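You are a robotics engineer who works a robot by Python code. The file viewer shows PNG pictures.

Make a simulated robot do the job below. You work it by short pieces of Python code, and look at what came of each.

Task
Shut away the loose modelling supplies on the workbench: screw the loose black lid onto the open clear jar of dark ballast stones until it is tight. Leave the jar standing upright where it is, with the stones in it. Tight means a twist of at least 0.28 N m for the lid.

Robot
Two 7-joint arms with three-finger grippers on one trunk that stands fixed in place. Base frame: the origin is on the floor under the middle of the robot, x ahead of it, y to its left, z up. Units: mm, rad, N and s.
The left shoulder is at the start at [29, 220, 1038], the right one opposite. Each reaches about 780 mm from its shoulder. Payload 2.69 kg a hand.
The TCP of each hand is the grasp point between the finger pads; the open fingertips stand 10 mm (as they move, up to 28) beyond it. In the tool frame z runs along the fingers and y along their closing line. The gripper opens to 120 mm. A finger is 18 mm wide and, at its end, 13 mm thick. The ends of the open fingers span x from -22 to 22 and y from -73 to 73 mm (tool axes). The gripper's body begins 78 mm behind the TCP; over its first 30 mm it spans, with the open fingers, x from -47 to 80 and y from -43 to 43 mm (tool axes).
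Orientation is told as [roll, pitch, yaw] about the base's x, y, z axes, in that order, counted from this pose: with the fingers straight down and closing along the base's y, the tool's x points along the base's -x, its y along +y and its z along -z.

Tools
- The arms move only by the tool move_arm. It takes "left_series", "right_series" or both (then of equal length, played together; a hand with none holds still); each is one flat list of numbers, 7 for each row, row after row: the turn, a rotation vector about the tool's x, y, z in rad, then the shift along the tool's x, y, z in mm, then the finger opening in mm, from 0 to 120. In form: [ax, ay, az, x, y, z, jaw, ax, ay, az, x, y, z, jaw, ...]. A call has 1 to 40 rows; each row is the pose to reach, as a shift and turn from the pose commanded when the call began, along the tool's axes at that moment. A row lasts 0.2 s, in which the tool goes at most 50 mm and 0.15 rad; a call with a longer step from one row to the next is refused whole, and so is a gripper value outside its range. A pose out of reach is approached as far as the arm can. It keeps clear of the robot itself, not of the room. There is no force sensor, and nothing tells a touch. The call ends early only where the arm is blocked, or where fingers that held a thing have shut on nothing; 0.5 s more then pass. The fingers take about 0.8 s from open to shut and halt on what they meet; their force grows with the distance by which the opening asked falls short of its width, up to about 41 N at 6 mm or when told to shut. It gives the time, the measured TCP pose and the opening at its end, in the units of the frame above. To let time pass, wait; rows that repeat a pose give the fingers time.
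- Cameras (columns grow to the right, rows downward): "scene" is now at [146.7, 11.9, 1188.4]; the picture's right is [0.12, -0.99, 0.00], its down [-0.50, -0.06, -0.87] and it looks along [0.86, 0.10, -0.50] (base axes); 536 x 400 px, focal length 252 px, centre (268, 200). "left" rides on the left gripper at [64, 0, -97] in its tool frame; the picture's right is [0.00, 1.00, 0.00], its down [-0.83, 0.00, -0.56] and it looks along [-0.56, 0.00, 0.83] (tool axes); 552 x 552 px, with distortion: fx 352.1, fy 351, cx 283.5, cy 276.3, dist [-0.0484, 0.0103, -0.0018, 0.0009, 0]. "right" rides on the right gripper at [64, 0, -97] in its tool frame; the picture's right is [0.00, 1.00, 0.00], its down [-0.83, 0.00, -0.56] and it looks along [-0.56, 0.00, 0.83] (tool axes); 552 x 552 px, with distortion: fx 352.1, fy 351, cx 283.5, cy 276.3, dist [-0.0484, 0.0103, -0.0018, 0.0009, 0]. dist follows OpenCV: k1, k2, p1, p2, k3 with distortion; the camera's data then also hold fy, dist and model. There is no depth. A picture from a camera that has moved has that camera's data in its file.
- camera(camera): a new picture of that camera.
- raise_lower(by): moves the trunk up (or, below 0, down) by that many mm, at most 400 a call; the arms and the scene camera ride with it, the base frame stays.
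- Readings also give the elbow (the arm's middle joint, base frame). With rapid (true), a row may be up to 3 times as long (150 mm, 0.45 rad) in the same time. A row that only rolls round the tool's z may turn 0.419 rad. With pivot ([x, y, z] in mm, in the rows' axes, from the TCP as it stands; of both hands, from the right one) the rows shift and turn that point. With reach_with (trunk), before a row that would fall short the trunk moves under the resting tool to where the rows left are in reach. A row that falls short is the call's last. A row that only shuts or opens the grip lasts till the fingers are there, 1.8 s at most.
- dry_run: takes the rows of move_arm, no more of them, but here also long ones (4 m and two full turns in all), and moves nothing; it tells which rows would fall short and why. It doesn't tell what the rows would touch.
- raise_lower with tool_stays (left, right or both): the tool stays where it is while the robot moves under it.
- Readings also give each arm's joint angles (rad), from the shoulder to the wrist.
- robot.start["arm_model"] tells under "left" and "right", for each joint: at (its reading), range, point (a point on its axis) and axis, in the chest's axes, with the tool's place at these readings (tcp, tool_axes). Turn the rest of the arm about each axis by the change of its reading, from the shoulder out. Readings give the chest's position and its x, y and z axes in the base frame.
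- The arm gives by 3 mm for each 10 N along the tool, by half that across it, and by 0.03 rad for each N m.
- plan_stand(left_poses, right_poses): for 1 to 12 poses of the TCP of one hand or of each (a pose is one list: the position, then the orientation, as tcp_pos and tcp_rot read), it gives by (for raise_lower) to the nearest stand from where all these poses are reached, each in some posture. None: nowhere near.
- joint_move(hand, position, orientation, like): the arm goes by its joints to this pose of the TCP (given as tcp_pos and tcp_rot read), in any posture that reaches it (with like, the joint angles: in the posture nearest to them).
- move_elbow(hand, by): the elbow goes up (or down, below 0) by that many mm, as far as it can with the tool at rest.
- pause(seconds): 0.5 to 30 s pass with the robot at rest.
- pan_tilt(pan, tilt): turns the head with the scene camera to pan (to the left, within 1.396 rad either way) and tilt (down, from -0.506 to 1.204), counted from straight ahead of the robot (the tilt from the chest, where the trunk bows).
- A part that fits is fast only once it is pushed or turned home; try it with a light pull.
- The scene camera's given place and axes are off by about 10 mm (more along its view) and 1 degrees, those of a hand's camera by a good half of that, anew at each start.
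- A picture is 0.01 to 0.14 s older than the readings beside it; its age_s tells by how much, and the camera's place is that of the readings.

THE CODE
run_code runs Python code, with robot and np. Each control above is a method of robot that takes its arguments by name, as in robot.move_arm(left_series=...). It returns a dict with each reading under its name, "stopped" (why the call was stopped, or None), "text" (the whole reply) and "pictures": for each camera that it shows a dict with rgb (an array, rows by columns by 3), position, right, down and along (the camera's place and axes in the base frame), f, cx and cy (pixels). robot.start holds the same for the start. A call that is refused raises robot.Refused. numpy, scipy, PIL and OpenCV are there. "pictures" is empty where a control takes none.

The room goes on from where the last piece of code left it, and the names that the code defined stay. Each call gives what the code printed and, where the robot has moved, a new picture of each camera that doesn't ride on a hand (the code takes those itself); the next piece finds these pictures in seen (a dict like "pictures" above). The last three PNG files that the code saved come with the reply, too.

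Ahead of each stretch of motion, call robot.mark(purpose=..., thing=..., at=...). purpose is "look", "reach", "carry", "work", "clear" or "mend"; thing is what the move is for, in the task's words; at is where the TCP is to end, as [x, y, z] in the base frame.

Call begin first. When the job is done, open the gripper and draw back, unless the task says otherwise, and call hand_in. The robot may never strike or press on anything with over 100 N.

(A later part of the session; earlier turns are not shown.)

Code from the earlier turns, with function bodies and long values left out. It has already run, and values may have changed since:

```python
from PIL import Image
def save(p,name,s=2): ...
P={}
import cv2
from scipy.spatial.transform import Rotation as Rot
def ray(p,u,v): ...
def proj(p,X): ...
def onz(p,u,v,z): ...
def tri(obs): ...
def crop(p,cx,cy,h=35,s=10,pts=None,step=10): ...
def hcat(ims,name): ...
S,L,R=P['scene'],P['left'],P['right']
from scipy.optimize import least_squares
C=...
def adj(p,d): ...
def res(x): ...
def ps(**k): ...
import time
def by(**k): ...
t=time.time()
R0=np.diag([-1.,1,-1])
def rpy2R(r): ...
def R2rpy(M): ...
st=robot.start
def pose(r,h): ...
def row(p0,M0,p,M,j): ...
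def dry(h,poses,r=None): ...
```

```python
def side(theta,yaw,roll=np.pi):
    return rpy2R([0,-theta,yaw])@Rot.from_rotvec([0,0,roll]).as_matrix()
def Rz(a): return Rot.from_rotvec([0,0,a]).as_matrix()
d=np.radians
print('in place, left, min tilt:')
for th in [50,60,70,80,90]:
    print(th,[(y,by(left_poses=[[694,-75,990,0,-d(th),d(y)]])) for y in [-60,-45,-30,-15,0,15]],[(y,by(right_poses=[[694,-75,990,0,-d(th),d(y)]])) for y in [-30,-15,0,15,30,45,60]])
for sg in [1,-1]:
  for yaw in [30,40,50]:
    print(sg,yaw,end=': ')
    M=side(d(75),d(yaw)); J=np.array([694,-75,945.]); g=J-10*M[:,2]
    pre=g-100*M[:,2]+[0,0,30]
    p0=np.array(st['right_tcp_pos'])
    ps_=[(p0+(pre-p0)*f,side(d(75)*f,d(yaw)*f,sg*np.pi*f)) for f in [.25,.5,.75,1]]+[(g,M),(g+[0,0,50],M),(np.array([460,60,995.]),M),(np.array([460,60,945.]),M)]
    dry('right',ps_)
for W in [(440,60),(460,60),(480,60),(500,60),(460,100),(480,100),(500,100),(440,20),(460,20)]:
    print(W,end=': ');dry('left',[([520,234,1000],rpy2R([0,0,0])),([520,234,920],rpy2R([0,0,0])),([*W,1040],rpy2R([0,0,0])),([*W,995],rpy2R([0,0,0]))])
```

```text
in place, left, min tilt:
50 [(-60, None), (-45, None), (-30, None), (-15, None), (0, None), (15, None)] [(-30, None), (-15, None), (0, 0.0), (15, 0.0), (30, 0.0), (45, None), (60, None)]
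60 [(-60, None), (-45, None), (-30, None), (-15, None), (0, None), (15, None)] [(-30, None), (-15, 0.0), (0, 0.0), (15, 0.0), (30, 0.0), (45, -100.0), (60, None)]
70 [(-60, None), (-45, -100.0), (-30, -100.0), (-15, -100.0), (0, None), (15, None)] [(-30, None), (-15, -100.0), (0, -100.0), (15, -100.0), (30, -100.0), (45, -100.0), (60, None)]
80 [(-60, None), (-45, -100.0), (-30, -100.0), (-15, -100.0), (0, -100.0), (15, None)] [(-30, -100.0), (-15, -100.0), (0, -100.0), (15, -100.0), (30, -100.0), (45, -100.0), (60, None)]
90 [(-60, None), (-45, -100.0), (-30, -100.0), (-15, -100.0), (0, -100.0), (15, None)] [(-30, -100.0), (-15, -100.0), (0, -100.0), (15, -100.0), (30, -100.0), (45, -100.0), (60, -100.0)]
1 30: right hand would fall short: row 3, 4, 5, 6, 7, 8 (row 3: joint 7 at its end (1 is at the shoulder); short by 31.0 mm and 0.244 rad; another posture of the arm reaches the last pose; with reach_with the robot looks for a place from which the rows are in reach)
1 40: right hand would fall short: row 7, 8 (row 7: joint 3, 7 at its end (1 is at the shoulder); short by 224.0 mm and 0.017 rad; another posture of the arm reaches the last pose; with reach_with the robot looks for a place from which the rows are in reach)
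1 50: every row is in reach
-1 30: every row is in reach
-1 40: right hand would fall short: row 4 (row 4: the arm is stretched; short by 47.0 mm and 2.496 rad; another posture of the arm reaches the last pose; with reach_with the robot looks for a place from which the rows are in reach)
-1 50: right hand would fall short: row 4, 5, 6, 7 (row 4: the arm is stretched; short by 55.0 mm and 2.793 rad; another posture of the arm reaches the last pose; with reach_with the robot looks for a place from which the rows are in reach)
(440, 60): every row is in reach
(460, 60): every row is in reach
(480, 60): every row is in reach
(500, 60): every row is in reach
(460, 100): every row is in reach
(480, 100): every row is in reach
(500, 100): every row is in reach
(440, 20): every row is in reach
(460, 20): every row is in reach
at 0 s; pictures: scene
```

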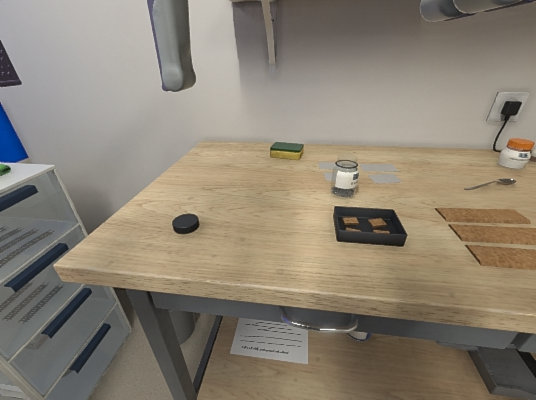

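```python
AM=st['arm_model']
def chest(r): return np.array(r['chest position']),np.array(r['chest axes']).T
CH=chest(st)
def rv2M(a,t):
    K=np.array([[0,-a[2],a[1]],[a[2],0,-a[0]],[-a[1],a[0],0]]);return np.eye(3)+np.sin(t)*K+(1-np.cos(t))*K@K
def fk(h,q,ch=None,full=False):
    m=AM[h];cp,cR=ch or CH;Rm=cR.copy();t=cp.astype(float).copy();pts=[];ax=[]
    for i in range(7):
        a=np.array(m['axis'][i]);a=a/np.linalg.norm(a);p=np.array(m['point'][i])
        pts.append(Rm@p+t);ax.append(Rm@a)
        Q=rv2M(a,q[i]-m['at'][i]);t=Rm@(p-Q@p)+t;Rm=Rm@Q
    p=Rm@np.array(m['tcp'])+t;M=Rm@np.array(m['tool_axes']).T
    return (p,M,np.array(pts),np.array(ax)) if full else (p,M)
def ik(h,p,M,q0,n=80,ch=None):
    rg=np.array(AM[h]['range']);q=np.array(q0,float)
    for it in range(n):
        pc,Mc,pts,ax=fk(h,q,ch,True)
        e=np.r_[(p-pc)/300,Rot.from_matrix(M@Mc.T).as_rotvec()]
        if np.linalg.norm(e)<1e-3:break
        J=np.r_[np.cross(ax,pc-pts).T/300,ax.T]
        for _ in range(3):
            dq=J.T@np.linalg.solve(J@J.T+1e-3*np.eye(6),e)
            bad=((q<=rg[:,0]+1e-6)&(dq<0))|((q>=rg[:,1]-1e-6)&(dq>0))
            if not bad.any():break
            J[:,bad]=0
        dq*=min(1,.3/np.abs(dq).max());q=np.clip(q+dq,rg[:,0],rg[:,1])
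    return q,np.linalg.norm(e),pts
print(fk('left',st['left_joint angles']))
np.set_printoptions(suppress=True,linewidth=150)
rng=np.random.default_rng(0)
def sols(h,p,M,N=60):
    rg=np.array(AM[h]['range']);o=[]
    for i in range(N):
        q,e,pts=ik(h,np.array(p,float),M,rng.uniform(rg[:,0],rg[:,1]))
        if e<2e-3:o.append(np.r_[q.round(2),pts[3].round()])
    o=np.array(o)
    return o[np.argsort(o[:,0])] if len(o) else o
M=side(d(75),d(45));g=np.array([694,-75,945.])-10*M[:,2]
print(sols('right',g,M,90))
print(sols('right',[480,60,945],side(d(75),d(55)),60))
```

```text
(array([ 305.13374578,  158.17253049, 1174.15721041]), array([[-9.99938086e-01, -1.85564438e-03,  4.55852781e-04],
       [-1.84361781e-03,  9.99998081e-01,  1.17691380e-03],
       [-4.58202264e-04,  1.13298935e-03, -9.99938709e-01]]))
[[   1.37   -0.28   -2.56    1.09    0.47    1.31   -1.07  291.   -155.    923.  ]
 [   1.37    0.33    2.57    1.09   -1.79   -0.78    2.53  287.   -300.    925.  ]
 [   1.38   -0.29   -2.54    1.09   -2.69   -1.31    2.06  291.   -153.    925.  ]
 [   1.38   -0.3    -2.52    1.09   -2.7    -1.32    2.05  291.   -151.    926.  ]
 [   1.39   -0.3    -2.52    1.09    0.44    1.32   -1.1   291.   -151.    927.  ]
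 [   1.4     0.37    2.47    1.09    1.43    0.73   -0.6   287.   -309.    933.  ]
 [   1.4    -0.31   -2.49    1.09    0.41    1.33   -1.11  291.   -148.    929.  ]
 [   1.41   -0.33   -2.44    1.09    0.38    1.34   -1.14  291.   -144.    933.  ]
 [   1.42    0.39    2.42    1.09   -1.68   -0.7     2.55  288.   -313.    937.  ]
 [   1.43    0.4     2.39    1.09    1.49    0.68   -0.59  288.   -315.    939.  ]
 [   1.44    0.41    2.36    1.09    1.52    0.66   -0.59  288.   -318.    943.  ]
 [   1.45    0.41    2.35    1.09   -1.62   -0.66    2.55  288.   -319.    943.  ]
 [   1.45   -0.37   -2.33    1.09   -2.85   -1.36    1.94  292.   -134.    943.  ]
 [   1.51    0.46    2.19    1.09    1.65    0.58   -0.59  289.   -330.    958.  ]
 [   1.64    0.52    1.9     1.09   -1.21   -0.44    2.49  290.   -342.    987.  ]
 [   1.66    0.53    1.86    1.09   -1.16   -0.42    2.47  291.   -343.    991.  ]
 [   1.66    0.53    1.86    1.09   -1.17   -0.42    2.47  290.   -344.    991.  ]
 [   1.67    0.53    1.83    1.09    2.      0.41   -0.68  291.   -344.    993.  ]
 [   1.67    0.53    1.84    1.09   -1.14   -0.42    2.46  291.   -344.    993.  ]
 [   1.69    0.53    1.81    1.09   -1.11   -0.4     2.44  291.   -344.    996.  ]
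 [   1.7     0.54    1.79    1.09   -1.08   -0.4     2.43  291.   -345.    998.  ]
 [   1.7     0.54    1.78    1.09   -1.07   -0.39    2.43  291.   -345.    999.  ]
 [   1.71    0.54    1.76    1.09    2.09    0.38   -0.72  291.   -345.   1001.  ]
 [   1.72    0.54    1.73    1.09   -1.01   -0.37    2.4   291.   -346.   1004.  ]
 [   1.73    0.54    1.73    1.09   -1.01   -0.37    2.4   291.   -346.   1004.  ]
 [   1.77    0.54    1.64    1.09   -0.88   -0.34    2.33  292.   -347.   1013.  ]
 [   1.78    0.55    1.62    1.09    2.3     0.33   -0.83  292.   -347.   1016.  ]
 [   1.81    0.54    1.56    1.09   -0.74   -0.31    2.25  292.   -347.   1022.  ]
 [   1.85    0.54    1.48    1.09    2.56    0.29   -0.99  293.   -347.   1030.  ]
 [   1.91    0.54    1.36    1.09    2.81    0.26   -1.17  294.   -345.   1042.  ]
 [   1.92    0.53    1.34    1.09    2.85    0.26   -1.2   294.   -345.   1044.  ]
 [   1.92    0.53    1.34    1.09    2.86    0.26   -1.2   294.   -345.   1044.  ]
 [   1.92    0.53    1.34    1.09    2.86    0.26   -1.21  294.   -345.   1044.  ]
 [   1.92    0.53    1.34    1.09    2.86    0.26   -1.21  294.   -345.   1044.  ]
 [   2.02    0.5     1.12    1.09   -2.86    0.26   -1.62  295.   -338.   1067.  ]
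 [   2.04    0.49    1.08    1.09   -2.78    0.27   -1.68  296.   -336.   1070.  ]
 [   2.05    0.49    1.05    1.09   -2.7     0.27   -1.73  296.   -335.   1073.  ]
 [   2.13    0.44    0.87    1.09    0.81   -0.33    1.17  297.   -325.   1090.  ]
 [   2.13    0.44    0.87    1.09   -2.32    0.33   -1.98  297.   -324.   1091.  ]
 [   2.15    0.42    0.82    1.09    0.91   -0.35    1.11  298.   -321.   1095.  ]
 [   2.17    0.41    0.78    1.09   -2.16    0.36   -2.07  298.   -318.   1099.  ]
 [   2.19    0.39    0.72    1.09    1.07   -0.39    1.03  299.   -313.   1104.  ]
 [   2.21   -0.3    -0.64    1.09   -0.84    1.14   -1.99  303.   -149.   1112.  ]
 [   2.21    0.36    0.65    1.09    1.17   -0.43    0.99  299.   -306.   1110.  ]
 [   2.22    0.35    0.62    1.09    1.21   -0.44    0.98  299.   -304.   1112.  ]
 [   2.22    0.35    0.62    1.09   -1.94    0.44   -2.17  299.   -304.   1112.  ]
 [   2.22    0.35    0.62    1.09   -1.93    0.44   -2.17  299.   -304.   1113.  ]
 [   2.23    0.33    0.58    1.09    1.25   -0.46    0.96  300.   -301.   1115.  ]
 [   2.23    0.34    0.59    1.09    1.24   -0.46    0.96  299.   -301.   1115.  ]
 [   2.25    0.3     0.52    1.09    1.33   -0.49    0.94  300.   -294.   1120.  ]
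 [   2.25    0.31    0.53    1.09    1.31   -0.48    0.94  300.   -296.   1119.  ]
 [   2.25   -0.26   -0.54    1.09    2.23   -1.09    1.11  303.   -160.   1120.  ]
 [   2.25   -0.25   -0.51    1.09   -0.93    1.08   -2.04  303.   -162.   1122.  ]
 [   2.27   -0.22   -0.45    1.09    2.17   -1.05    1.08  303.   -169.   1126.  ]
 [   2.31    0.16    0.24    1.09    1.61   -0.65    0.91  302.   -261.   1135.  ]
 [   2.31    0.14    0.19    1.09    1.65   -0.68    0.91  302.   -255.   1137.  ]
 [   2.31    0.13    0.18    1.09    1.66   -0.69    0.91  302.   -253.   1137.  ]
 [   2.32    0.09    0.12    1.09   -1.42    0.73   -2.22  302.   -244.   1139.  ]
 [   2.32    0.04    0.03    1.09    1.8    -0.78    0.93  303.   -232.   1140.  ]]
[[  -1.15    2.52   -1.85    2.02    0.15    0.41    1.54  281.   -367.   1062.  ]
 [  -1.01    2.57   -2.01    2.02   -0.08    0.41    1.86  282.   -357.   1093.  ]
 [   0.97    0.24    2.55    2.02    0.76    1.04    0.01  226.   -274.    828.  ]
 [   0.97    0.24    2.55    2.02    0.76    1.04    0.01  226.   -274.    828.  ]
 [   1.04    0.33    2.45    2.02    0.77    0.96    0.12  235.   -297.    845.  ]
 [   1.12    0.41    2.34    2.02    0.77    0.87    0.23  245.   -319.    866.  ]
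 [   1.13    0.42    2.33    2.02   -2.37   -0.86   -2.91  245.   -320.    867.  ]
 [   1.35    0.56    2.06    2.02   -2.42   -0.69   -2.64  262.   -353.    919.  ]
 [   1.6     0.63    1.76    2.02    0.59    0.54    0.83  273.   -370.    977.  ]
 [   1.68    0.64    1.66    2.02    0.52    0.51    0.95  275.   -372.    993.  ]
 [   1.72    0.64    1.62    2.02   -2.65   -0.49   -2.14  276.   -372.   1001.  ]
 [   1.81    0.64    1.52    2.02    0.4     0.46    1.16  279.   -372.   1021.  ]
 [   1.87    0.64    1.44    2.02   -2.82   -0.44   -1.86  280.   -371.   1035.  ]
 [   1.9     0.64    1.41    2.02    0.29    0.43    1.33  280.   -371.   1040.  ]
 [   2.25    0.52    0.99    2.02    2.85   -0.43   -0.98  280.   -344.   1122.  ]
 [   2.25    0.52    0.99    2.02    2.86   -0.43   -0.99  280.   -344.   1121.  ]
 [   2.29    0.49    0.94    2.02   -0.36    0.45    2.27  280.   -338.   1132.  ]
 [   2.29    0.49    0.94    2.02    2.78   -0.45   -0.87  280.   -338.   1133.  ]
 [   2.29    0.5     0.94    2.02    2.79   -0.44   -0.88  280.   -339.   1132.  ]
 [   2.33    0.46    0.89    2.02    2.72   -0.47   -0.77  279.   -331.   1143.  ]
 [   2.48    0.33    0.69    2.02    2.51   -0.57   -0.4   272.   -296.   1182.  ]
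 [   2.54    0.26    0.61    2.02   -0.68    0.63    2.87  267.   -279.   1197.  ]
 [   2.55    0.24    0.59    2.02   -0.69    0.64    2.91  266.   -273.   1201.  ]
 [   2.58    0.2     0.55    2.02    2.43   -0.67   -0.18  264.   -264.   1207.  ]
 [   2.59    0.17    0.53    2.02   -0.73    0.7     3.    262.   -257.   1211.  ]
 [   2.59    0.17    0.53    2.02   -0.73    0.7     3.    262.   -257.   1211.  ]
 [   2.7    -0.06    0.34    2.02   -0.77    0.88   -3.    244.   -194.   1234.  ]
 [   2.7    -0.06    0.34    2.02   -0.77    0.89   -2.99  244.   -192.   1234.  ]
 [   2.78   -0.4     0.11    2.02   -0.73    1.14   -2.68  215.   -105.   1231.  ]
 [   2.78   -0.4     0.11    2.02   -0.73    1.14   -2.68  215.   -105.   1232.  ]
 [   2.78   -0.4     0.11    2.02    2.41   -1.14    0.46  215.   -105.   1231.  ]
 [   2.78   -0.4     0.11    2.02   -0.73    1.15   -2.67  215.   -104.   1231.  ]]
at 0 s; pictures: none, as the robot has not moved
```

```python
TH,YAW=d(75),d(48)
Mr=side(TH,YAW);J=np.array([694,-75,945.]);g=J-10*Mr[:,2];pre=g-110*Mr[:,2]+[0,0,20]
qpre,e,pts=ik('right',pre,Mr,[1.55,.65,1.9,1.5,1.6,.5,-.3]);print(pre,qpre,e,pts[3])
q0=np.array(st['right_joint angles'])
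for f in np.linspace(0,1,11):
    p,M,pts,ax=fk('right',q0+(qpre-q0)*f,full=True);print(p.round(),M[:,2].round(2),M[:,0].round(2),pts[5].round())
q=qpre
for p,M in [(g,Mr),(g+[0,0,45],Mr),(np.array([590,0,990.]),side(TH,d(52))),(np.array([485,62,948.]),side(TH,d(56)))]:
    q,e,pts=ik('right',p,M,q);print(q.round(2),round(e,4),pts[3].round())
q=np.array(st['left_joint angles'])
for p,y in [([400,190,1090],0),([515,234,1000],0),([520,234,920],0),([490,70,1030],0),([490,70,1000],0)]:
    q,e,pts=ik('left',np.array(p,float),rpy2R([0,0,y]),q);print(q.round(2),round(e,4),pts[3].round())
```

```text
[ 616.44033594 -161.13873355  996.05828541] [ 1.57124166  0.85830495  2.08952962  1.45582561  1.89818503  0.61179586 -0.55947339] 3.778213308001421e-05 [ 233.08231862 -424.52249725  989.91511958]
[ 265.  -93. 1201.] [-0.  0. -1.] [-1.  0.  0.] [ 265.  -93. 1421.]
[ 250.  -30. 1202.] [-0.24  0.37 -0.89] [-0.95 -0.29  0.14] [ 304. -112. 1399.]
[ 242.   15. 1242.] [-0.45  0.67 -0.59] [-0.87 -0.47  0.13] [ 340. -132. 1373.]
[ 261.   32. 1305.] [-0.51  0.84 -0.17] [-0.86 -0.51  0.07] [ 374. -153. 1342.]
[ 317.   19. 1363.] [-0.39  0.88  0.26] [-0.9  -0.42  0.08] [ 403. -176. 1307.]
[ 404.  -17. 1391.] [-0.11  0.82  0.55] [-0.94 -0.27  0.22] [ 429. -198. 1269.]
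[ 503.  -64. 1371.] [0.25 0.72 0.65] [-0.88 -0.12  0.46] [ 449. -222. 1228.]
[ 589. -109. 1304.] [0.57 0.62 0.54] [-0.69 -0.    0.72] [ 464. -246. 1185.]
[ 641. -142. 1203.] [0.76 0.58 0.28] [-0.4   0.08  0.91] [ 473. -270. 1141.]
[ 649. -158. 1092.] [ 0.79  0.62 -0.02] [-0.09  0.14  0.99] [ 476. -295. 1096.]
[ 616. -161.  996.] [ 0.65  0.72 -0.26] [0.17 0.19 0.97] [ 474. -319. 1053.]
[ 1.57  0.47  2.08  1.01  1.9   0.58 -0.77] 0.0002 [ 292. -330.  972.]
[ 1.67  0.48  2.06  1.02  1.87  0.62 -0.67] 0.0002 [ 296. -332.  997.]
[1.76 0.63 1.76 1.59 1.38 0.39 0.11] 0.0002 [ 280. -368. 1015.]
[1.54 0.61 1.85 1.98 0.7  0.56 0.67] 0.0001 [ 272. -364.  962.]
[ 2.73  0.58  1.2   1.42 -0.89 -1.82  0.79] 0.0 [ 205.  357. 1227.]
[ 2.43  0.46  1.13  1.   -1.07 -1.7   0.45] 0.0002 [ 266.  328. 1171.]
[ 2.32  0.52  1.09  1.14 -1.12 -1.52  0.51] 0.0 [ 273.  344. 1141.]
[ 2.45  0.12  1.22  0.9  -0.96 -1.74  0.73] 0.0 [ 279.  227. 1190.]
[ 2.42  0.16  1.21  1.01 -0.98 -1.66  0.77] 0.0001 [ 283.  239. 1182.]
at 0 s; pictures: none, as the robot has not moved
```

```python
for W,yw in [((470,50),75),((470,50),85),((470,50),95)]:
    s=sols('right',np.array([*W,945.])-10*side(TH,d(yw))[:,2],side(TH,d(yw)),70)
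    print(W,yw);print(s[(s[:,5]<0)&(s[:,2]>0.8)][::2])
s=sols('right',pre,Mr,70);print(s[(s[:,5]<0)&(s[:,2]>0.8)][::2])
```

```text
code9:27: RuntimeWarning: divide by zero encountered in scalar divide
  dq*=min(1,.3/np.abs(dq).max());q=np.clip(q+dq,rg[:,0],rg[:,1])
(470, 50) 75
[[   1.22    0.54    2.33    1.82   -1.57   -0.8     2.69  249.   -351.    897.  ]
 [   1.27    0.57    2.26    1.82   -1.53   -0.74    2.69  252.   -360.    909.  ]
 [   1.67    0.72    1.71    1.82   -1.11   -0.38    2.52  263.   -390.    995.  ]
 [   1.69    0.72    1.69    1.82   -1.08   -0.37    2.5   264.   -391.    999.  ]
 [   1.81    0.72    1.53    1.82   -0.84   -0.28    2.32  266.   -391.   1024.  ]
 [   2.15    0.65    1.08    1.82    0.54   -0.23    1.12  270.   -376.   1094.  ]]
(470, 50) 85
[[   1.27    0.48    2.34    1.63   -1.3    -0.95    2.38  262.   -337.    904.  ]
 [   1.61    0.64    1.83    1.63   -0.82   -0.65    2.15  272.   -373.    980.  ]
 [   2.13    0.59    1.08    1.63    0.29   -0.52    1.33  279.   -362.   1091.  ]
 [   2.14    0.59    1.06    1.63    0.33   -0.52    1.3   279.   -361.   1094.  ]]
(470, 50) 95
[[   1.36    0.42    2.31    1.41   -1.09   -1.13    2.14  279.   -319.    921.  ]
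 [   1.49    0.5     2.07    1.41   -0.87   -1.      2.05  283.   -338.    952.  ]
 [   1.58    0.54    1.92    1.41   -0.73   -0.94    1.97  285.   -346.    972.  ]
 [   1.62    0.55    1.85    1.41   -0.66   -0.91    1.93  286.   -348.    981.  ]
 [   1.76    0.57    1.63    1.41   -0.43   -0.85    1.79  289.   -353.   1011.  ]]
[[   1.45    0.8     2.29    1.46   -1.39   -0.71    2.62  236.   -415.    967.  ]
 [   1.72    0.9     1.85    1.46   -1.05   -0.51    2.5   231.   -431.   1016.  ]
 [   1.83    0.91    1.68    1.46   -0.9    -0.45    2.41  230.   -433.   1033.  ]]
at 0 s; pictures: none, as the robot has not moved
```

```python
from scipy.spatial.transform import Slerp
cmd={h:[*pose(st,h),120.] for h in('left','right')}
cmd['left'][1]=rpy2R([0,0,0]);cmd['right'][1]=rpy2R([0,0,0])
last=st
def ease(n,a=.25):
    t=np.arange(1,n+1)/n;v=1/(1-a)
    return np.where(t<a,v*t*t/(2*a),np.where(t>1-a,1-v*(1-t)**2/(2*a),v*(t-a/2)))
def series(h,poses):
    p0,M0,_=cmd[h];s=[]
    for p,M,j in poses:s+=row(p0,M0,p,M,j)
    return [float(v) for v in s]
def dryr(**k):
    try: print('dry:',robot.dry_run(**{h+'_series':series(h,v) for h,v in k.items()})['text'])
    except robot.Refused as e: print('ref',e)
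def go(quiet=False,**k):
    global last
    r=robot.move_arm(**{h+'_series':series(h,v) for h,v in k.items()});last=r
    for h,v in k.items():
        cmd[h]=[np.array(v[-1][0],float),v[-1][1],v[-1][2]]
    if not quiet or r['stopped']:print(r['text'])
    for h in cmd:
        p,M=pose(r,h);print(h,'err',(p-cmd[h][0]).round(1),Rot.from_matrix(M@cmd[h][1].T).as_rotvec().round(4),'w',r[h+'_width'])
    return r
def line(h,p,M,j,n,start=None,a=.25):
    p0,M0,j0=start or cmd[h];sl=Slerp([0,1],Rot.from_matrix([M0,M]))
    return [(p0+(np.array(p)-p0)*f,sl(min(f,1)).as_matrix(),j0+(j-j0)*f) for f in ease(n,a)]
n=26
p0=cmd['right'][0]
Rp=[(p0+(pre-p0)*f+np.array([0,0,25])*np.sin(np.pi*f),side(TH*f,YAW*f,np.pi*f),120-15*f) for f in ease(n,.2)]
Lp=line('left',[520,234,1000],rpy2R([0,0,1.1]),85,n)
dryr(left=Lp,right=Rp)
Mw=side(TH,d(82));W=np.array([470,55,945.]);gw=W-10*Mw[:,2]
ex=[(g,Mr,105),(g+[0,0,50],Mr,58),(gw+[0,0,50],Mw,58),(gw,Mw,58)]+[(gw,Mw,58)]*3
lx=[([520,234,922],rpy2R([0,0,1.1]),60),([520,234,1000],rpy2R([0,0,1.1]),49),([500,200,1050],rpy2R([0,0,1.6]),49),([500,200,1050],rpy2R([0,0,1.6]),49),([470,55,1040],rpy2R([0,0,2.1]),49),([470,55,1000],rpy2R([0,0,2.1]),49),([470,55,995],rpy2R([0,0,0]),49)]
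dryr(left=Lp+lx,right=Rp+ex)
```

```text
dry: every row is in reach
dry: every row is in reach
at 0 s; pictures: scene
```

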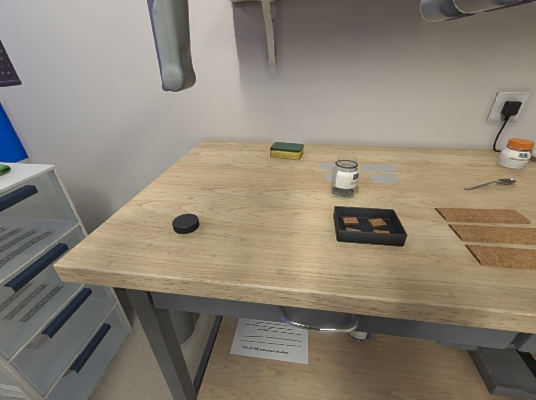

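```python
robot.mark(purpose='reach',thing='black lid (left hand) and clear jar (right hand)',at=[520,234,1000])
r=go(left=Lp,right=Rp)
H=[dict(P=P,r=st)]
def snap(cs=('scene','left','right'),sv=True):
    Q={}
    for c in cs:
        r=robot.camera(camera=c);Q[c]=r['pictures'][c]
        if sv:save(Q[c],c+'.png',2)
    H.append(dict(P=Q,r=r));return Q
P1=snap()
```

```text
Traceback (most recent call last):
  File "code13", line 3, in <module>
    r=go(left=Lp,right=Rp)
  File "code12", line 18, in go
    r=robot.move_arm(**{h+'_series':series(h,v) for h,v in k.items()});last=r
Refused: row 21 steps farther than a row can; nothing moved
at 0 s; pictures: scene
```

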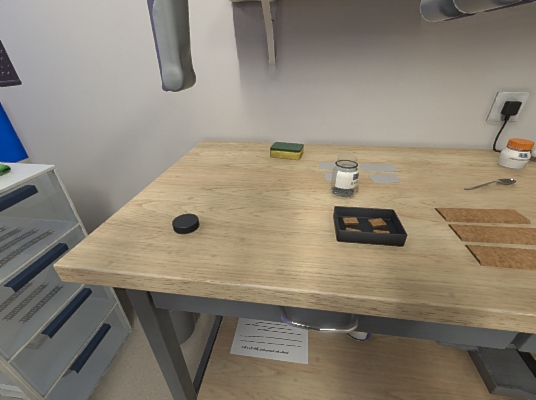

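```python
n=29
Rp=[(p0+(pre-p0)*f+np.array([0,0,25])*np.sin(np.pi*f),side(TH*f,YAW*f,np.pi*f),120-15*f) for f in ease(n,.2)]
Lp=line('left',[520,234,1000],rpy2R([0,0,1.1]),85,n)
def steps(h,ps):
    a=[cmd[h]]+list(ps)
    return round(max(np.linalg.norm(np.array(y[0])-x[0]) for x,y in zip(a,a[1:])),1),round(max(Rot.from_matrix(x[1].T@y[1]).magnitude() for x,y in zip(a,a[1:])),3)
print(steps('right',Rp))
H=[dict(P=P,r=st)]
def snap(cs=('scene','left','right'),sv=True):
    Q={}
    for c in cs:
        r=robot.camera(camera=c);Q[c]=r['pictures'][c]
        if sv:save(Q[c],c+'.png',2)
    H.append(dict(P=Q,r=last));return Q
robot.mark(purpose='reach',thing='black lid (left hand) and clear jar (right hand)',at=[520,234,1000])
r=go(left=Lp,right=Rp)
P1=snap()
```

```text
(np.float64(19.5), 0.136)
t: 6.2
left_tcp_pos: [521.1, 233.4, 1001.3]
left_tcp_rot: [0.0, 0.005, 1.096]
left_width: 86.1
left_joint angles: [2.506, 0.393, 0.894, 0.946, -0.874, -1.625, 1.468]
left_elbow: [265.1, 309.9, 1187.8]
right_tcp_pos: [618.0, -161.5, 995.1]
right_tcp_rot: [-0.018, 1.31, -2.321]
right_width: 106.6
right_joint angles: [1.836, 0.909, 1.672, 1.45, -0.876, -0.447, 2.393]
right_elbow: [229.6, -429.0, 1033.4]
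left joints allow a turn about the tool's z of: [4.538, -2.269]
right joints allow a turn about the tool's z of: [2.094, -5.585]
trunk travel left (down, up): [-401.0, 36.0]
chest position: [11.4, -0.7, 1042.9]
chest axes: [[0.9556, 0.0, -0.2947], [0.0, 1.0, 0.0001], [0.2947, -0.0001, 0.9556]]
head pan, tilt: [0.115, 0.524]
left err [ 1.1 -0.6  1.3] [-0.0045  0.0023 -0.004 ] w 86.1
right err [ 1.6 -0.4 -1. ] [0.0039 0.0028 0.0002] w 106.6
at 6 s; pictures: scene, scene.png, left.png, right.png
```

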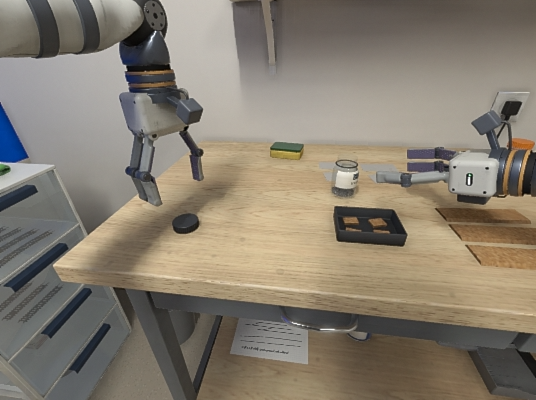

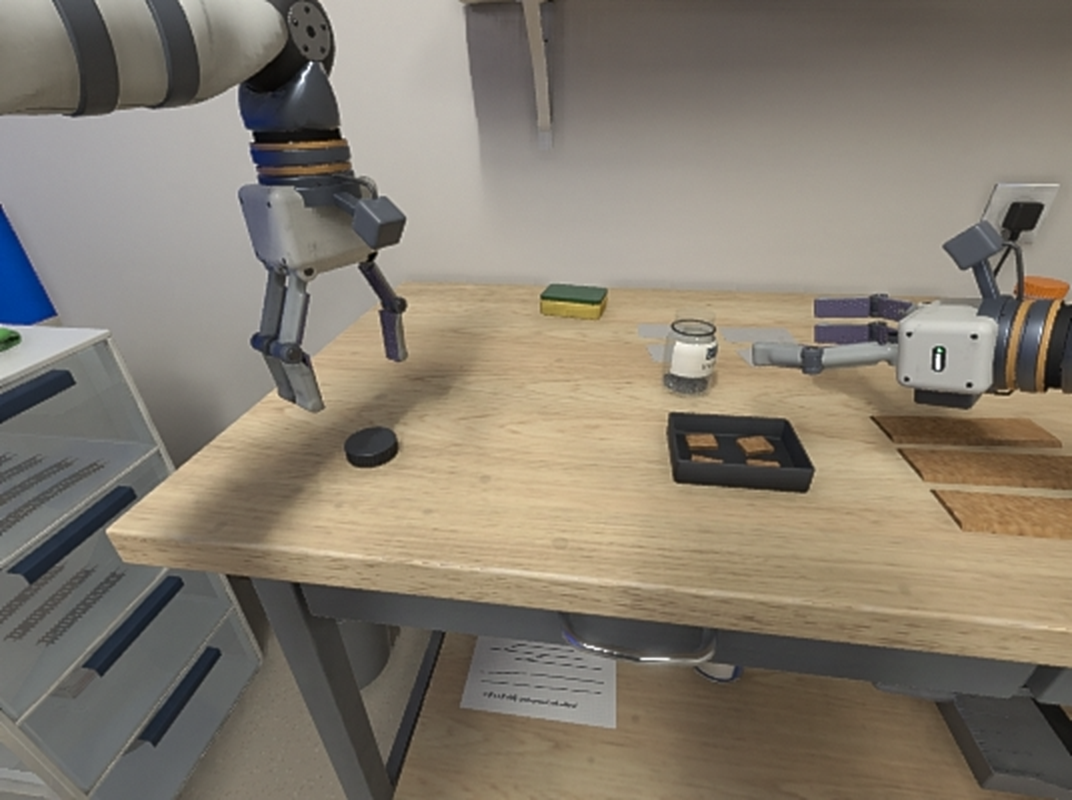

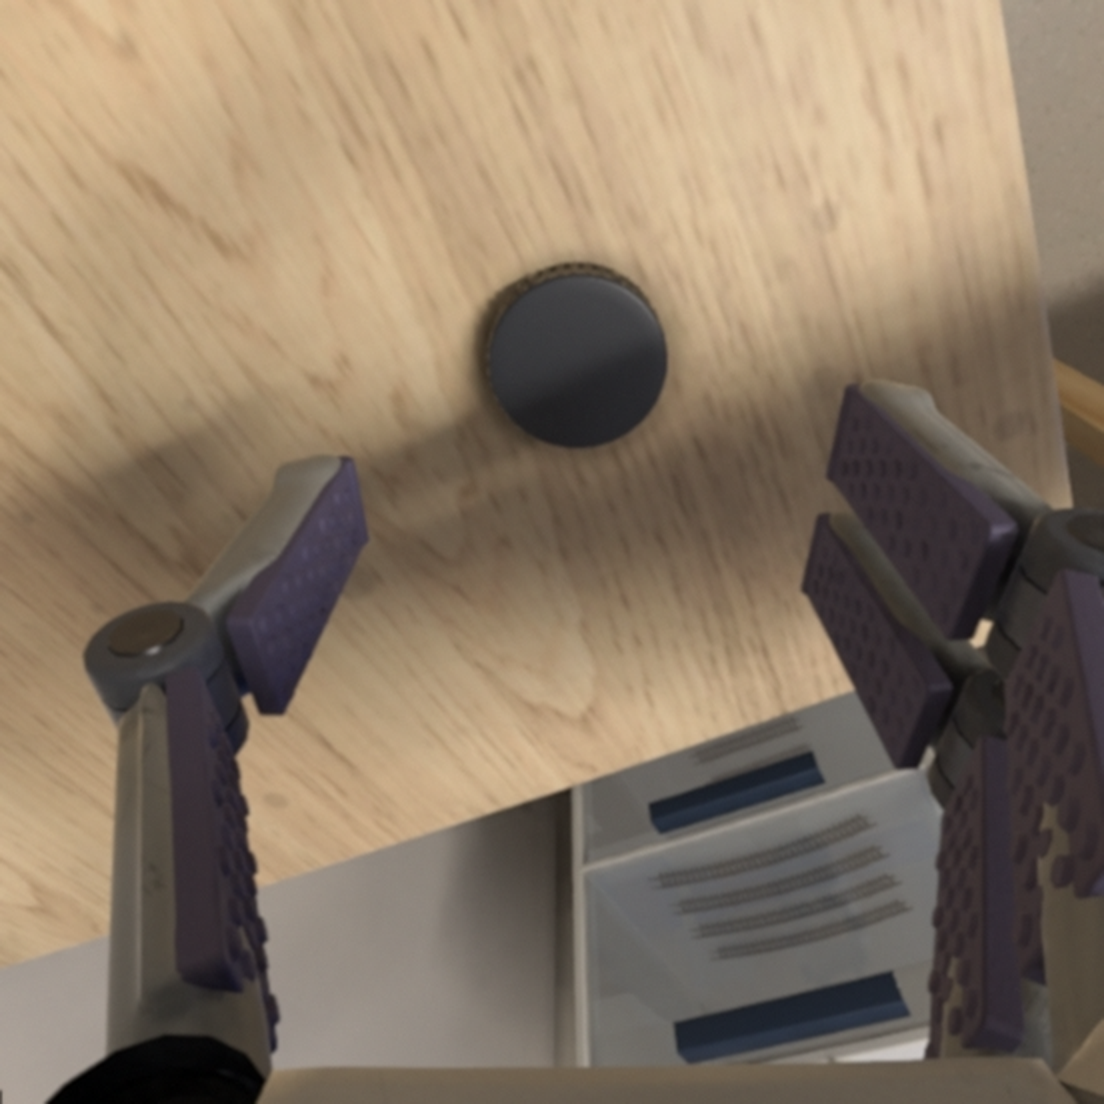

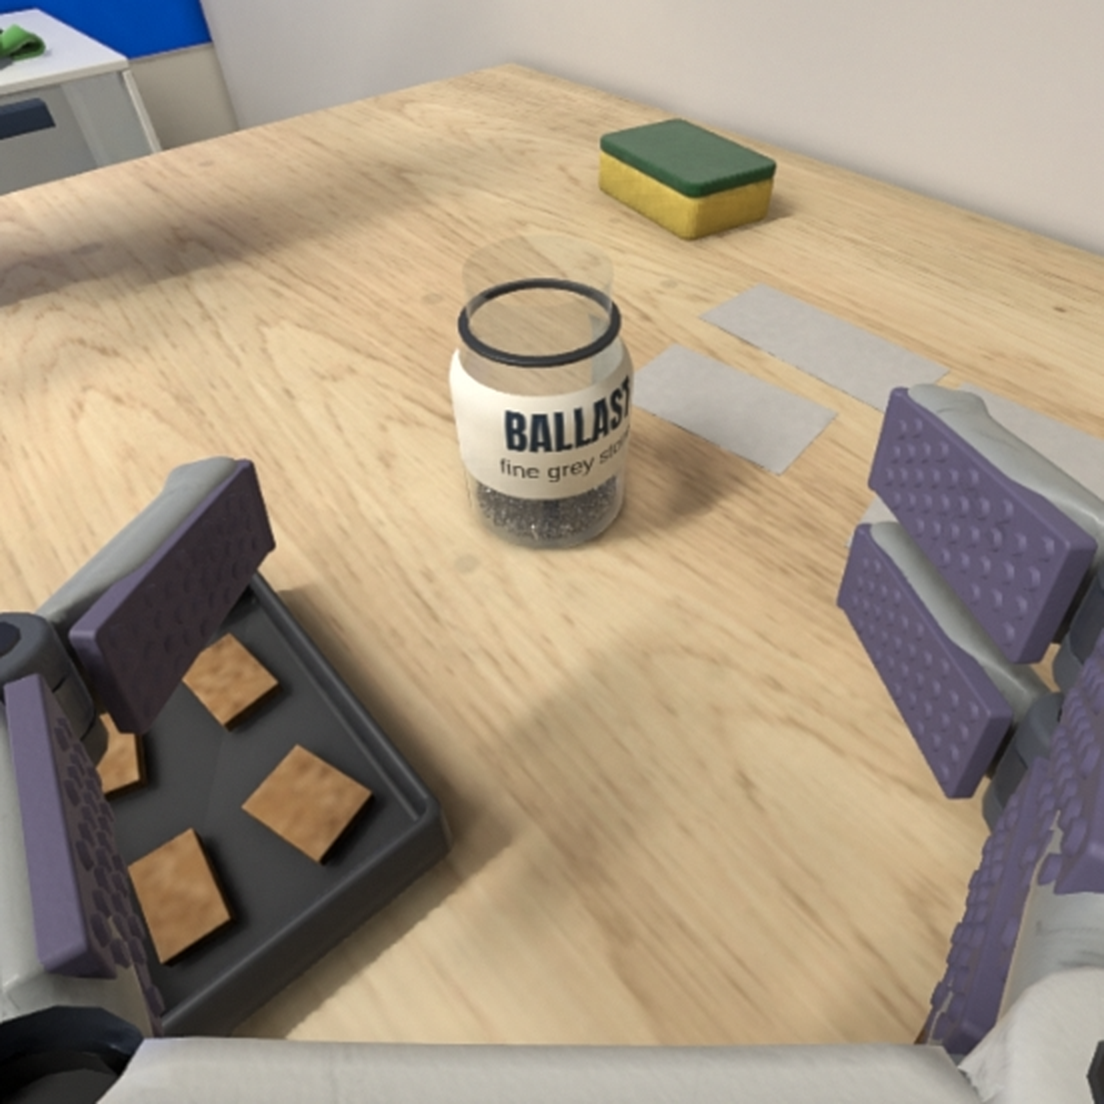

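```python
S1,L1,R1=P1['scene'],P1['left'],P1['right']
hcat([crop(R1,271,195,90,5),crop(R1,395,150,100,5)],'a.png')
def tips(ps,name):
    rows=[]
    ims=[crop(p,x,y,35,6) for p,x,y in ps]
    o=Image.new('RGB',(420*3,420*(len(ims)//3)))
    for i,im in enumerate(ims):o.paste(im,(420*(i%3),420*(i//3)))
    o.save(name)
tips([(L,120,268),(L,486,232),(L,465,293),(L1,175,250),(L1,423,217),(L1,410,277)],'b.png')
tips([(R,105,260),(R,472,226),(R,452,291),(R1,128,252),(R1,443,218),(R1,427,281)],'c.png')
```

```text
at 6 s; pictures: a.png, b.png, c.png
```

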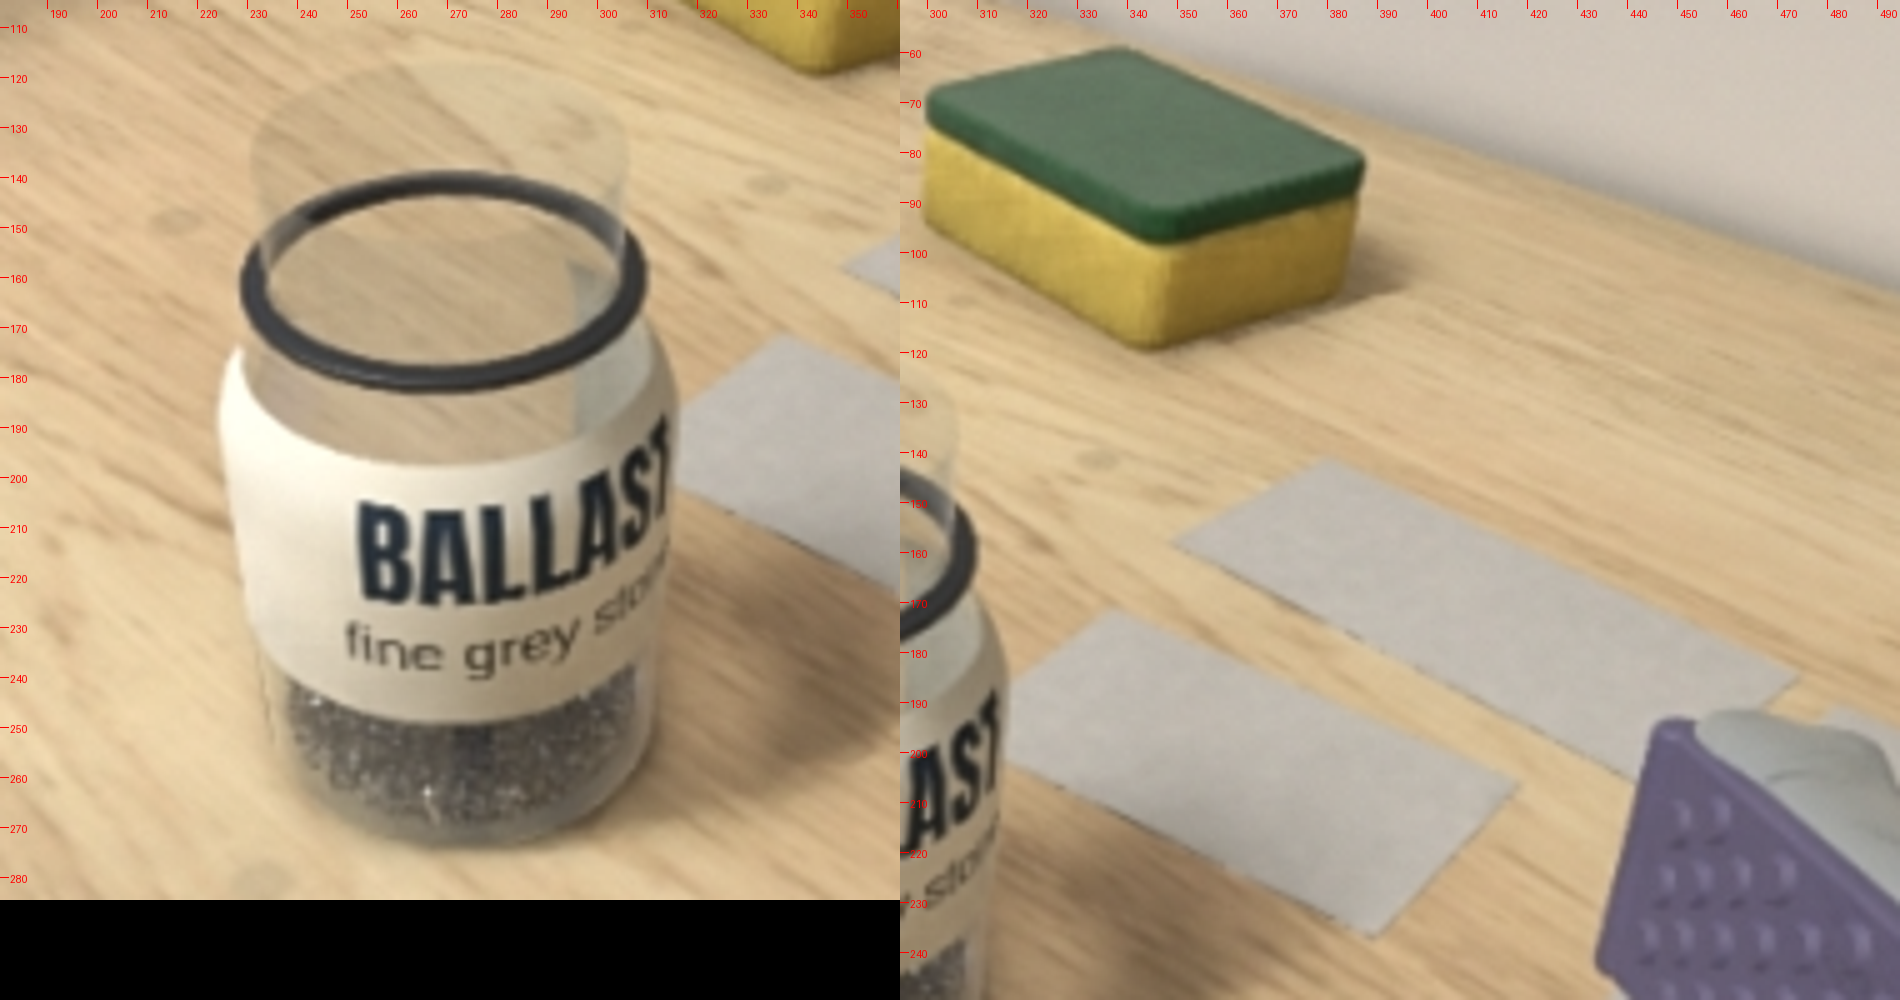

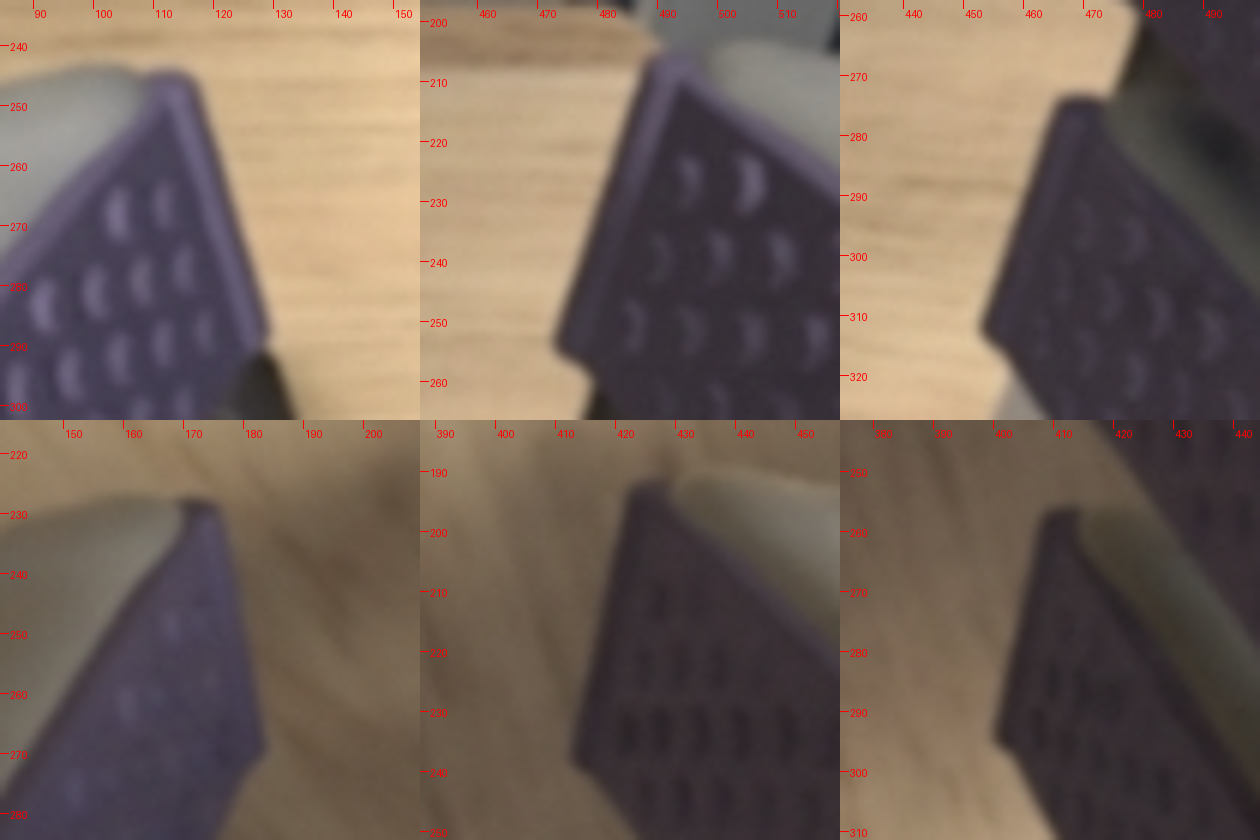

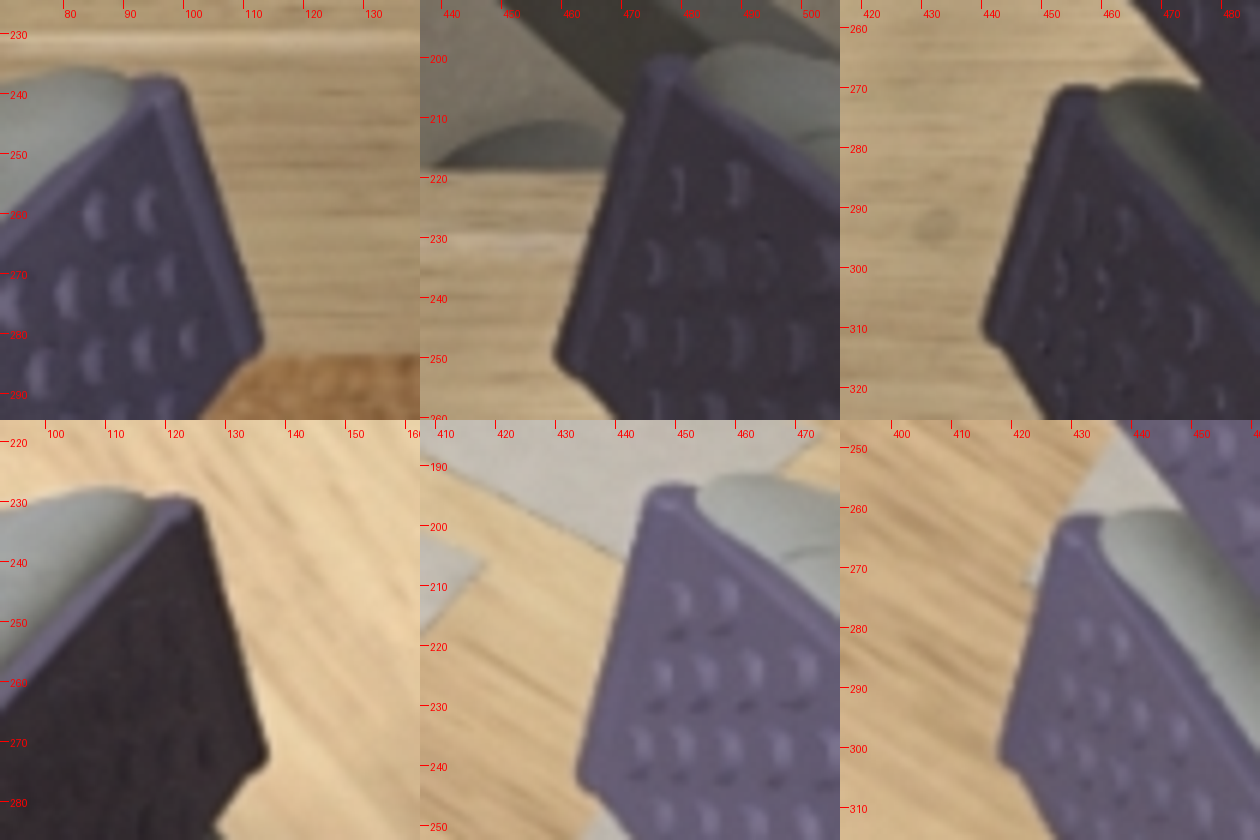

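```python
def toolR(p):
    # tool axes from a hand camera's nominal axes
    c,s=np.cos(np.arctan2(.5562,.8311)),np.sin(np.arctan2(.5562,.8311))
    x=-c*p['down']-s*p['along'];z=-s*p['down']+c*p['along'];M=np.c_[x,p['right'],z]
    U,_,V=np.linalg.svd(M);return U@V
def camadj(c,p,dd):
    if c=='scene':return adj(p,dd)
    M=toolR(p);return adj(p,np.r_[M@dd[:3],M@dd[3:]])
OBS={k:{} for k in C}
for k,v in C.items():
    for c,o in zip(('scene','left','right'),v):
        if o and k not in('tray_nl','t8'):OBS[k][(0,c)]=o
OBS={k:v for k,v in OBS.items() if v}
OBS['t5'][(1,'right')]=(379.8,140.7);OBS['t6'][(1,'right')]=(348.3,157.7)
OBS['t11']={(0,'left'):(134.8,443.5),(0,'right'):(263.7,443.6),(1,'right'):(475,185)}
OBS['t12']={(0,'left'):(176.5,421),(0,'scene'):(322.5,172),(1,'right'):(337.5,171)}
OBS['cork2']={(0,'right'):(263.2,334),(0,'scene'):(377,221.5),(1,'right'):(153.7,399.5)}
del OBS['lid'],OBS['ring']
TIP={(0,'left'):(119.8,[(116.5,244.5),(130,290),(488,206),(472,255.5),(465.5,273.5),(452,313.5)]),
(1,'left'):(86.1,[(176,227.5),(184.3,271),(422,191.5),(412,239.5),(407.7,256),(399.7,296)]),
(0,'right'):(119.7,[(99.5,237),(114,283),(474,199.5),(458,251),(452,269.7),(439.5,311.7)]),
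(1,'right'):(106.6,[(125.7,229),(137.7,274),(445,193),(433,243),(427.5,261.3),(417.3,302.3)])}
from scipy.ndimage import map_coordinates,gaussian_filter1d
def gray(p):return p['rgb'].astype(float).mean(2)
def ell_pts(p,c,a,b,ang,mode,angs,w=4):
    G=gray(p);o=[];Q=np.array([[np.cos(ang),-np.sin(ang)],[np.sin(ang),np.cos(ang)]])
    for t in np.radians(angs):
        x=np.array(c)+Q@[a*np.cos(t),b*np.sin(t)];n=Q@[b*np.cos(t),a*np.sin(t)];n/=np.linalg.norm(n)
        s=np.arange(-w,w,.1);v=map_coordinates(G,[x[1]+s*n[1],x[0]+s*n[0]],order=3)
        if mode=='dark':
            ww=np.clip((v.min()+np.minimum(v[0],v[-1]))/2-v,0,None)>0
            if not ww.any():continue
            k=s[ww].mean()
        else:k=s[np.argmax(gaussian_filter1d(v,5,order=1))]
        o.append(x+k*n)
    return np.array(o)
CIR={'ring':{(0,'scene'):ell_pts(S,(346.2,163.5),10.8,3.9,.07,'dark',range(0,360,30),2),
(0,'left'):ell_pts(L,(125,419),16,9,.22,'dark',range(0,360,30),2.5),(0,'right'):ell_pts(R,(296,420),14.2,8.5,0,'dark',range(0,360,30),2.5),
(1,'right'):ell_pts(R1,(269.5,161),38.3,20,-.04,'dark',range(0,360,20),5)},
'lid':{(1,'left'):ell_pts(L1,(288.3,180.5),44.8,43,0,'edge',range(-15,170,15),4),(0,'left'):ell_pts(L,(343,301.3),18,14.5,-.2,'edge',range(0,170,20),3),
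(0,'scene'):ell_pts(S,(184.6,220),13.2,6.6,-.2,'edge',range(190,360,20),2.5)}}
hcat([crop(L1,288,178,60,6,CIR['lid'][(1,'left')]),crop(R1,270,160,50,7,CIR['ring'][(1,'right')])],'a.png')
CI={'scene':0,'left':1,'right':2}
def bundle(init):
    names=list(OBS);tk=list(TIP);ck=list(CIR)
    views=sorted({v for o in list(OBS.values())+list(CIR.values()) for v in o})
    def unpack(x):
        i=0;o={}
        for nm,n in [('cam',18),('zt',1),('f',3),('ext',len(tk)),('cir',4*len(ck)),('vw',6*len(views)),('X',3*len(names))]:o[nm]=x[i:i+n];i+=n
        return o
    def res(x):
        o=unpack(x);D=o['cam'].reshape(3,6);r=[]
        cs={v:adj(camadj(v[1],H[v[0]]['P'][v[1]],D[CI[v[1]]]),e) for v,e in zip(views,o['vw'].reshape(-1,6))}
        r+=list((o['vw'].reshape(-1,6)/[.5,.5,.5,.002,.002,.002]).ravel())
        for i,s in enumerate([1,.55,.55]): r+=list(D[i,:3]/(8*s))+list(D[i,3:]/(.013*s))
        for k,Xk in zip(names,o['X'].reshape(-1,3)):
            for v,uv in OBS[k].items():r+=list((proj(cs[v],Xk)[0]-uv)/.6)
            if k[0]=='t' and k[1].isdigit(): r.append((Xk[2]-o['zt'][0])/.6)
        hw,sp,dy=o['f'];r+=[(hw-8.7)/.5,(sp-13)/.4,dy/.7]
        for v,e in zip(tk,o['ext']):
            w,uv=TIP[v];p=H[v[0]]['P'][v[1]];M=toolR(p);tcp=p['position']-M@[64,0,-97];y=w/2+dy
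            T=np.array([[hw,-y,e],[-hw,-y,e],[sp+hw,y,e],[sp-hw,y,e],[-sp+hw,y,e],[-sp-hw,y,e]])
            ok=[i for i,u in enumerate(uv) if u]
            r+=list((proj(camadj(v[1],p,D[CI[v[1]]]),tcp+T[ok]@M.T)-[uv[i] for i in ok]).ravel()/1.)
            if w>119:r.append((e-10)/.7)
        for k,cc in zip(ck,o['cir'].reshape(-1,4)):
            for v,pts in CIR[k].items():
                X=onzN(cs[v],pts,cc[2]);dd=X-cc[:3];dd/=np.linalg.norm(dd,axis=1)[:,None]
                a=proj(cs[v],cc[:3]+dd*cc[3]);b=proj(cs[v],cc[:3]+dd*cc[3]+np.cross([0,0,1],dd)*.1)-a;b/=np.linalg.norm(b,axis=1)[:,None]
                e=pts-a;r+=list((e[:,0]*b[:,1]-e[:,1]*b[:,0])/.6)
        return np.array(r)
    X0=[tri([(H[v[0]]['P'][v[1]],*uv) for v,uv in OBS[k].items()])[0] for k in names]
    x0=np.r_[np.zeros(18),895,8.7,13,0,[10+(120-TIP[v][0])*.3 for v in tk],np.ravel([init[k] for k in ck]),np.zeros(6*len(views)),np.ravel(X0)]
    so=least_squares(res,x0,x_scale='jac');so=least_squares(res,so.x,x_scale='jac',loss='soft_l1',max_nfev=15)
    o=unpack(so.x);sd=unpack(np.sqrt(np.diag(np.linalg.pinv(so.jac.T@so.jac))))
    print('cost',so.cost,len(so.fun))
    for k in['cam','zt','f','ext','cir']:print(k,o[k].round(3),'\n  +-',sd[k].round(3))
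    return o,dict(zip(names,o['X'].reshape(-1,3)))
def onzN(p,pts,z):
    K=np.array([[p['f'],0,p['cx']],[0,p.get('fy',p['f']),p['cy']],[0,0,1]])
    xy=cv2.undistortPoints(np.array(pts,float)[:,None],K,np.array(p.get('dist',np.zeros(5))))[:,0]
    dd=p['along']+xy[:,:1]*p['right']+xy[:,1:]*p['down'];return p['position']+dd*((z-p['position'][2])/dd[:,2:])
B,XP=bundle({'ring':[694,-75,968,24],'lid':[520,234,912,24.5]})
for k,v in XP.items():print(k,v.round(1))
```

```text
cost 25.056004683105215 295
cam [13.088 10.863 -7.393  0.011  0.011  0.017  0.567 -5.423  4.874 -0.01  -0.002  0.003 -1.982  2.212  4.266  0.007  0.001  0.005] 
  +- [1.381 2.195 1.979 0.004 0.004 0.004 0.639 0.533 1.141 0.003 0.003 0.002 0.569 0.519 1.113 0.003 0.002 0.002]
zt [899.011] 
  +- [1.528]
f [ 9.21  12.917 -0.103] 
  +- [0.119 0.146 0.467]
ext [ 9.903 22.147  9.614 15.459] 
  +- [0.67  0.805 0.695 0.759]
cir [686.233 -74.023 970.282  21.818 520.283 229.949 912.665  23.372] 
  +- [1.032 0.911 1.053 0.147 0.799 0.845 1.931 0.339]
t1 [ 874.3 -236.   899. ]
t2 [ 825.1 -237.5  899. ]
t3 [ 760.6 -227.7  898.9]
t4 [ 745.3 -160.3  899. ]
t5 [872.3 -27.1 899.3]
t6 [822.8 -27.4 899. ]
t7 [428.7  43.8 898.8]
tray_fl [584.7 -45.8 923.9]
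cork [562.1 -75.  908.8]
sponge [916.1  69.6 929.7]
tray_fr [ 586.5 -154.2  922.5]
tray_nr [ 508.4 -153.2  923.9]
t9 [ 640.6 -254.4  899. ]
t10 [ 478.9 -254.7  899. ]
t11 [ 873.4 -132.9  898.8]
t12 [797.1 -36.6 899.2]
cork2 [ 565.7 -123.1  906.1]
at 6 s; pictures: a.png
```

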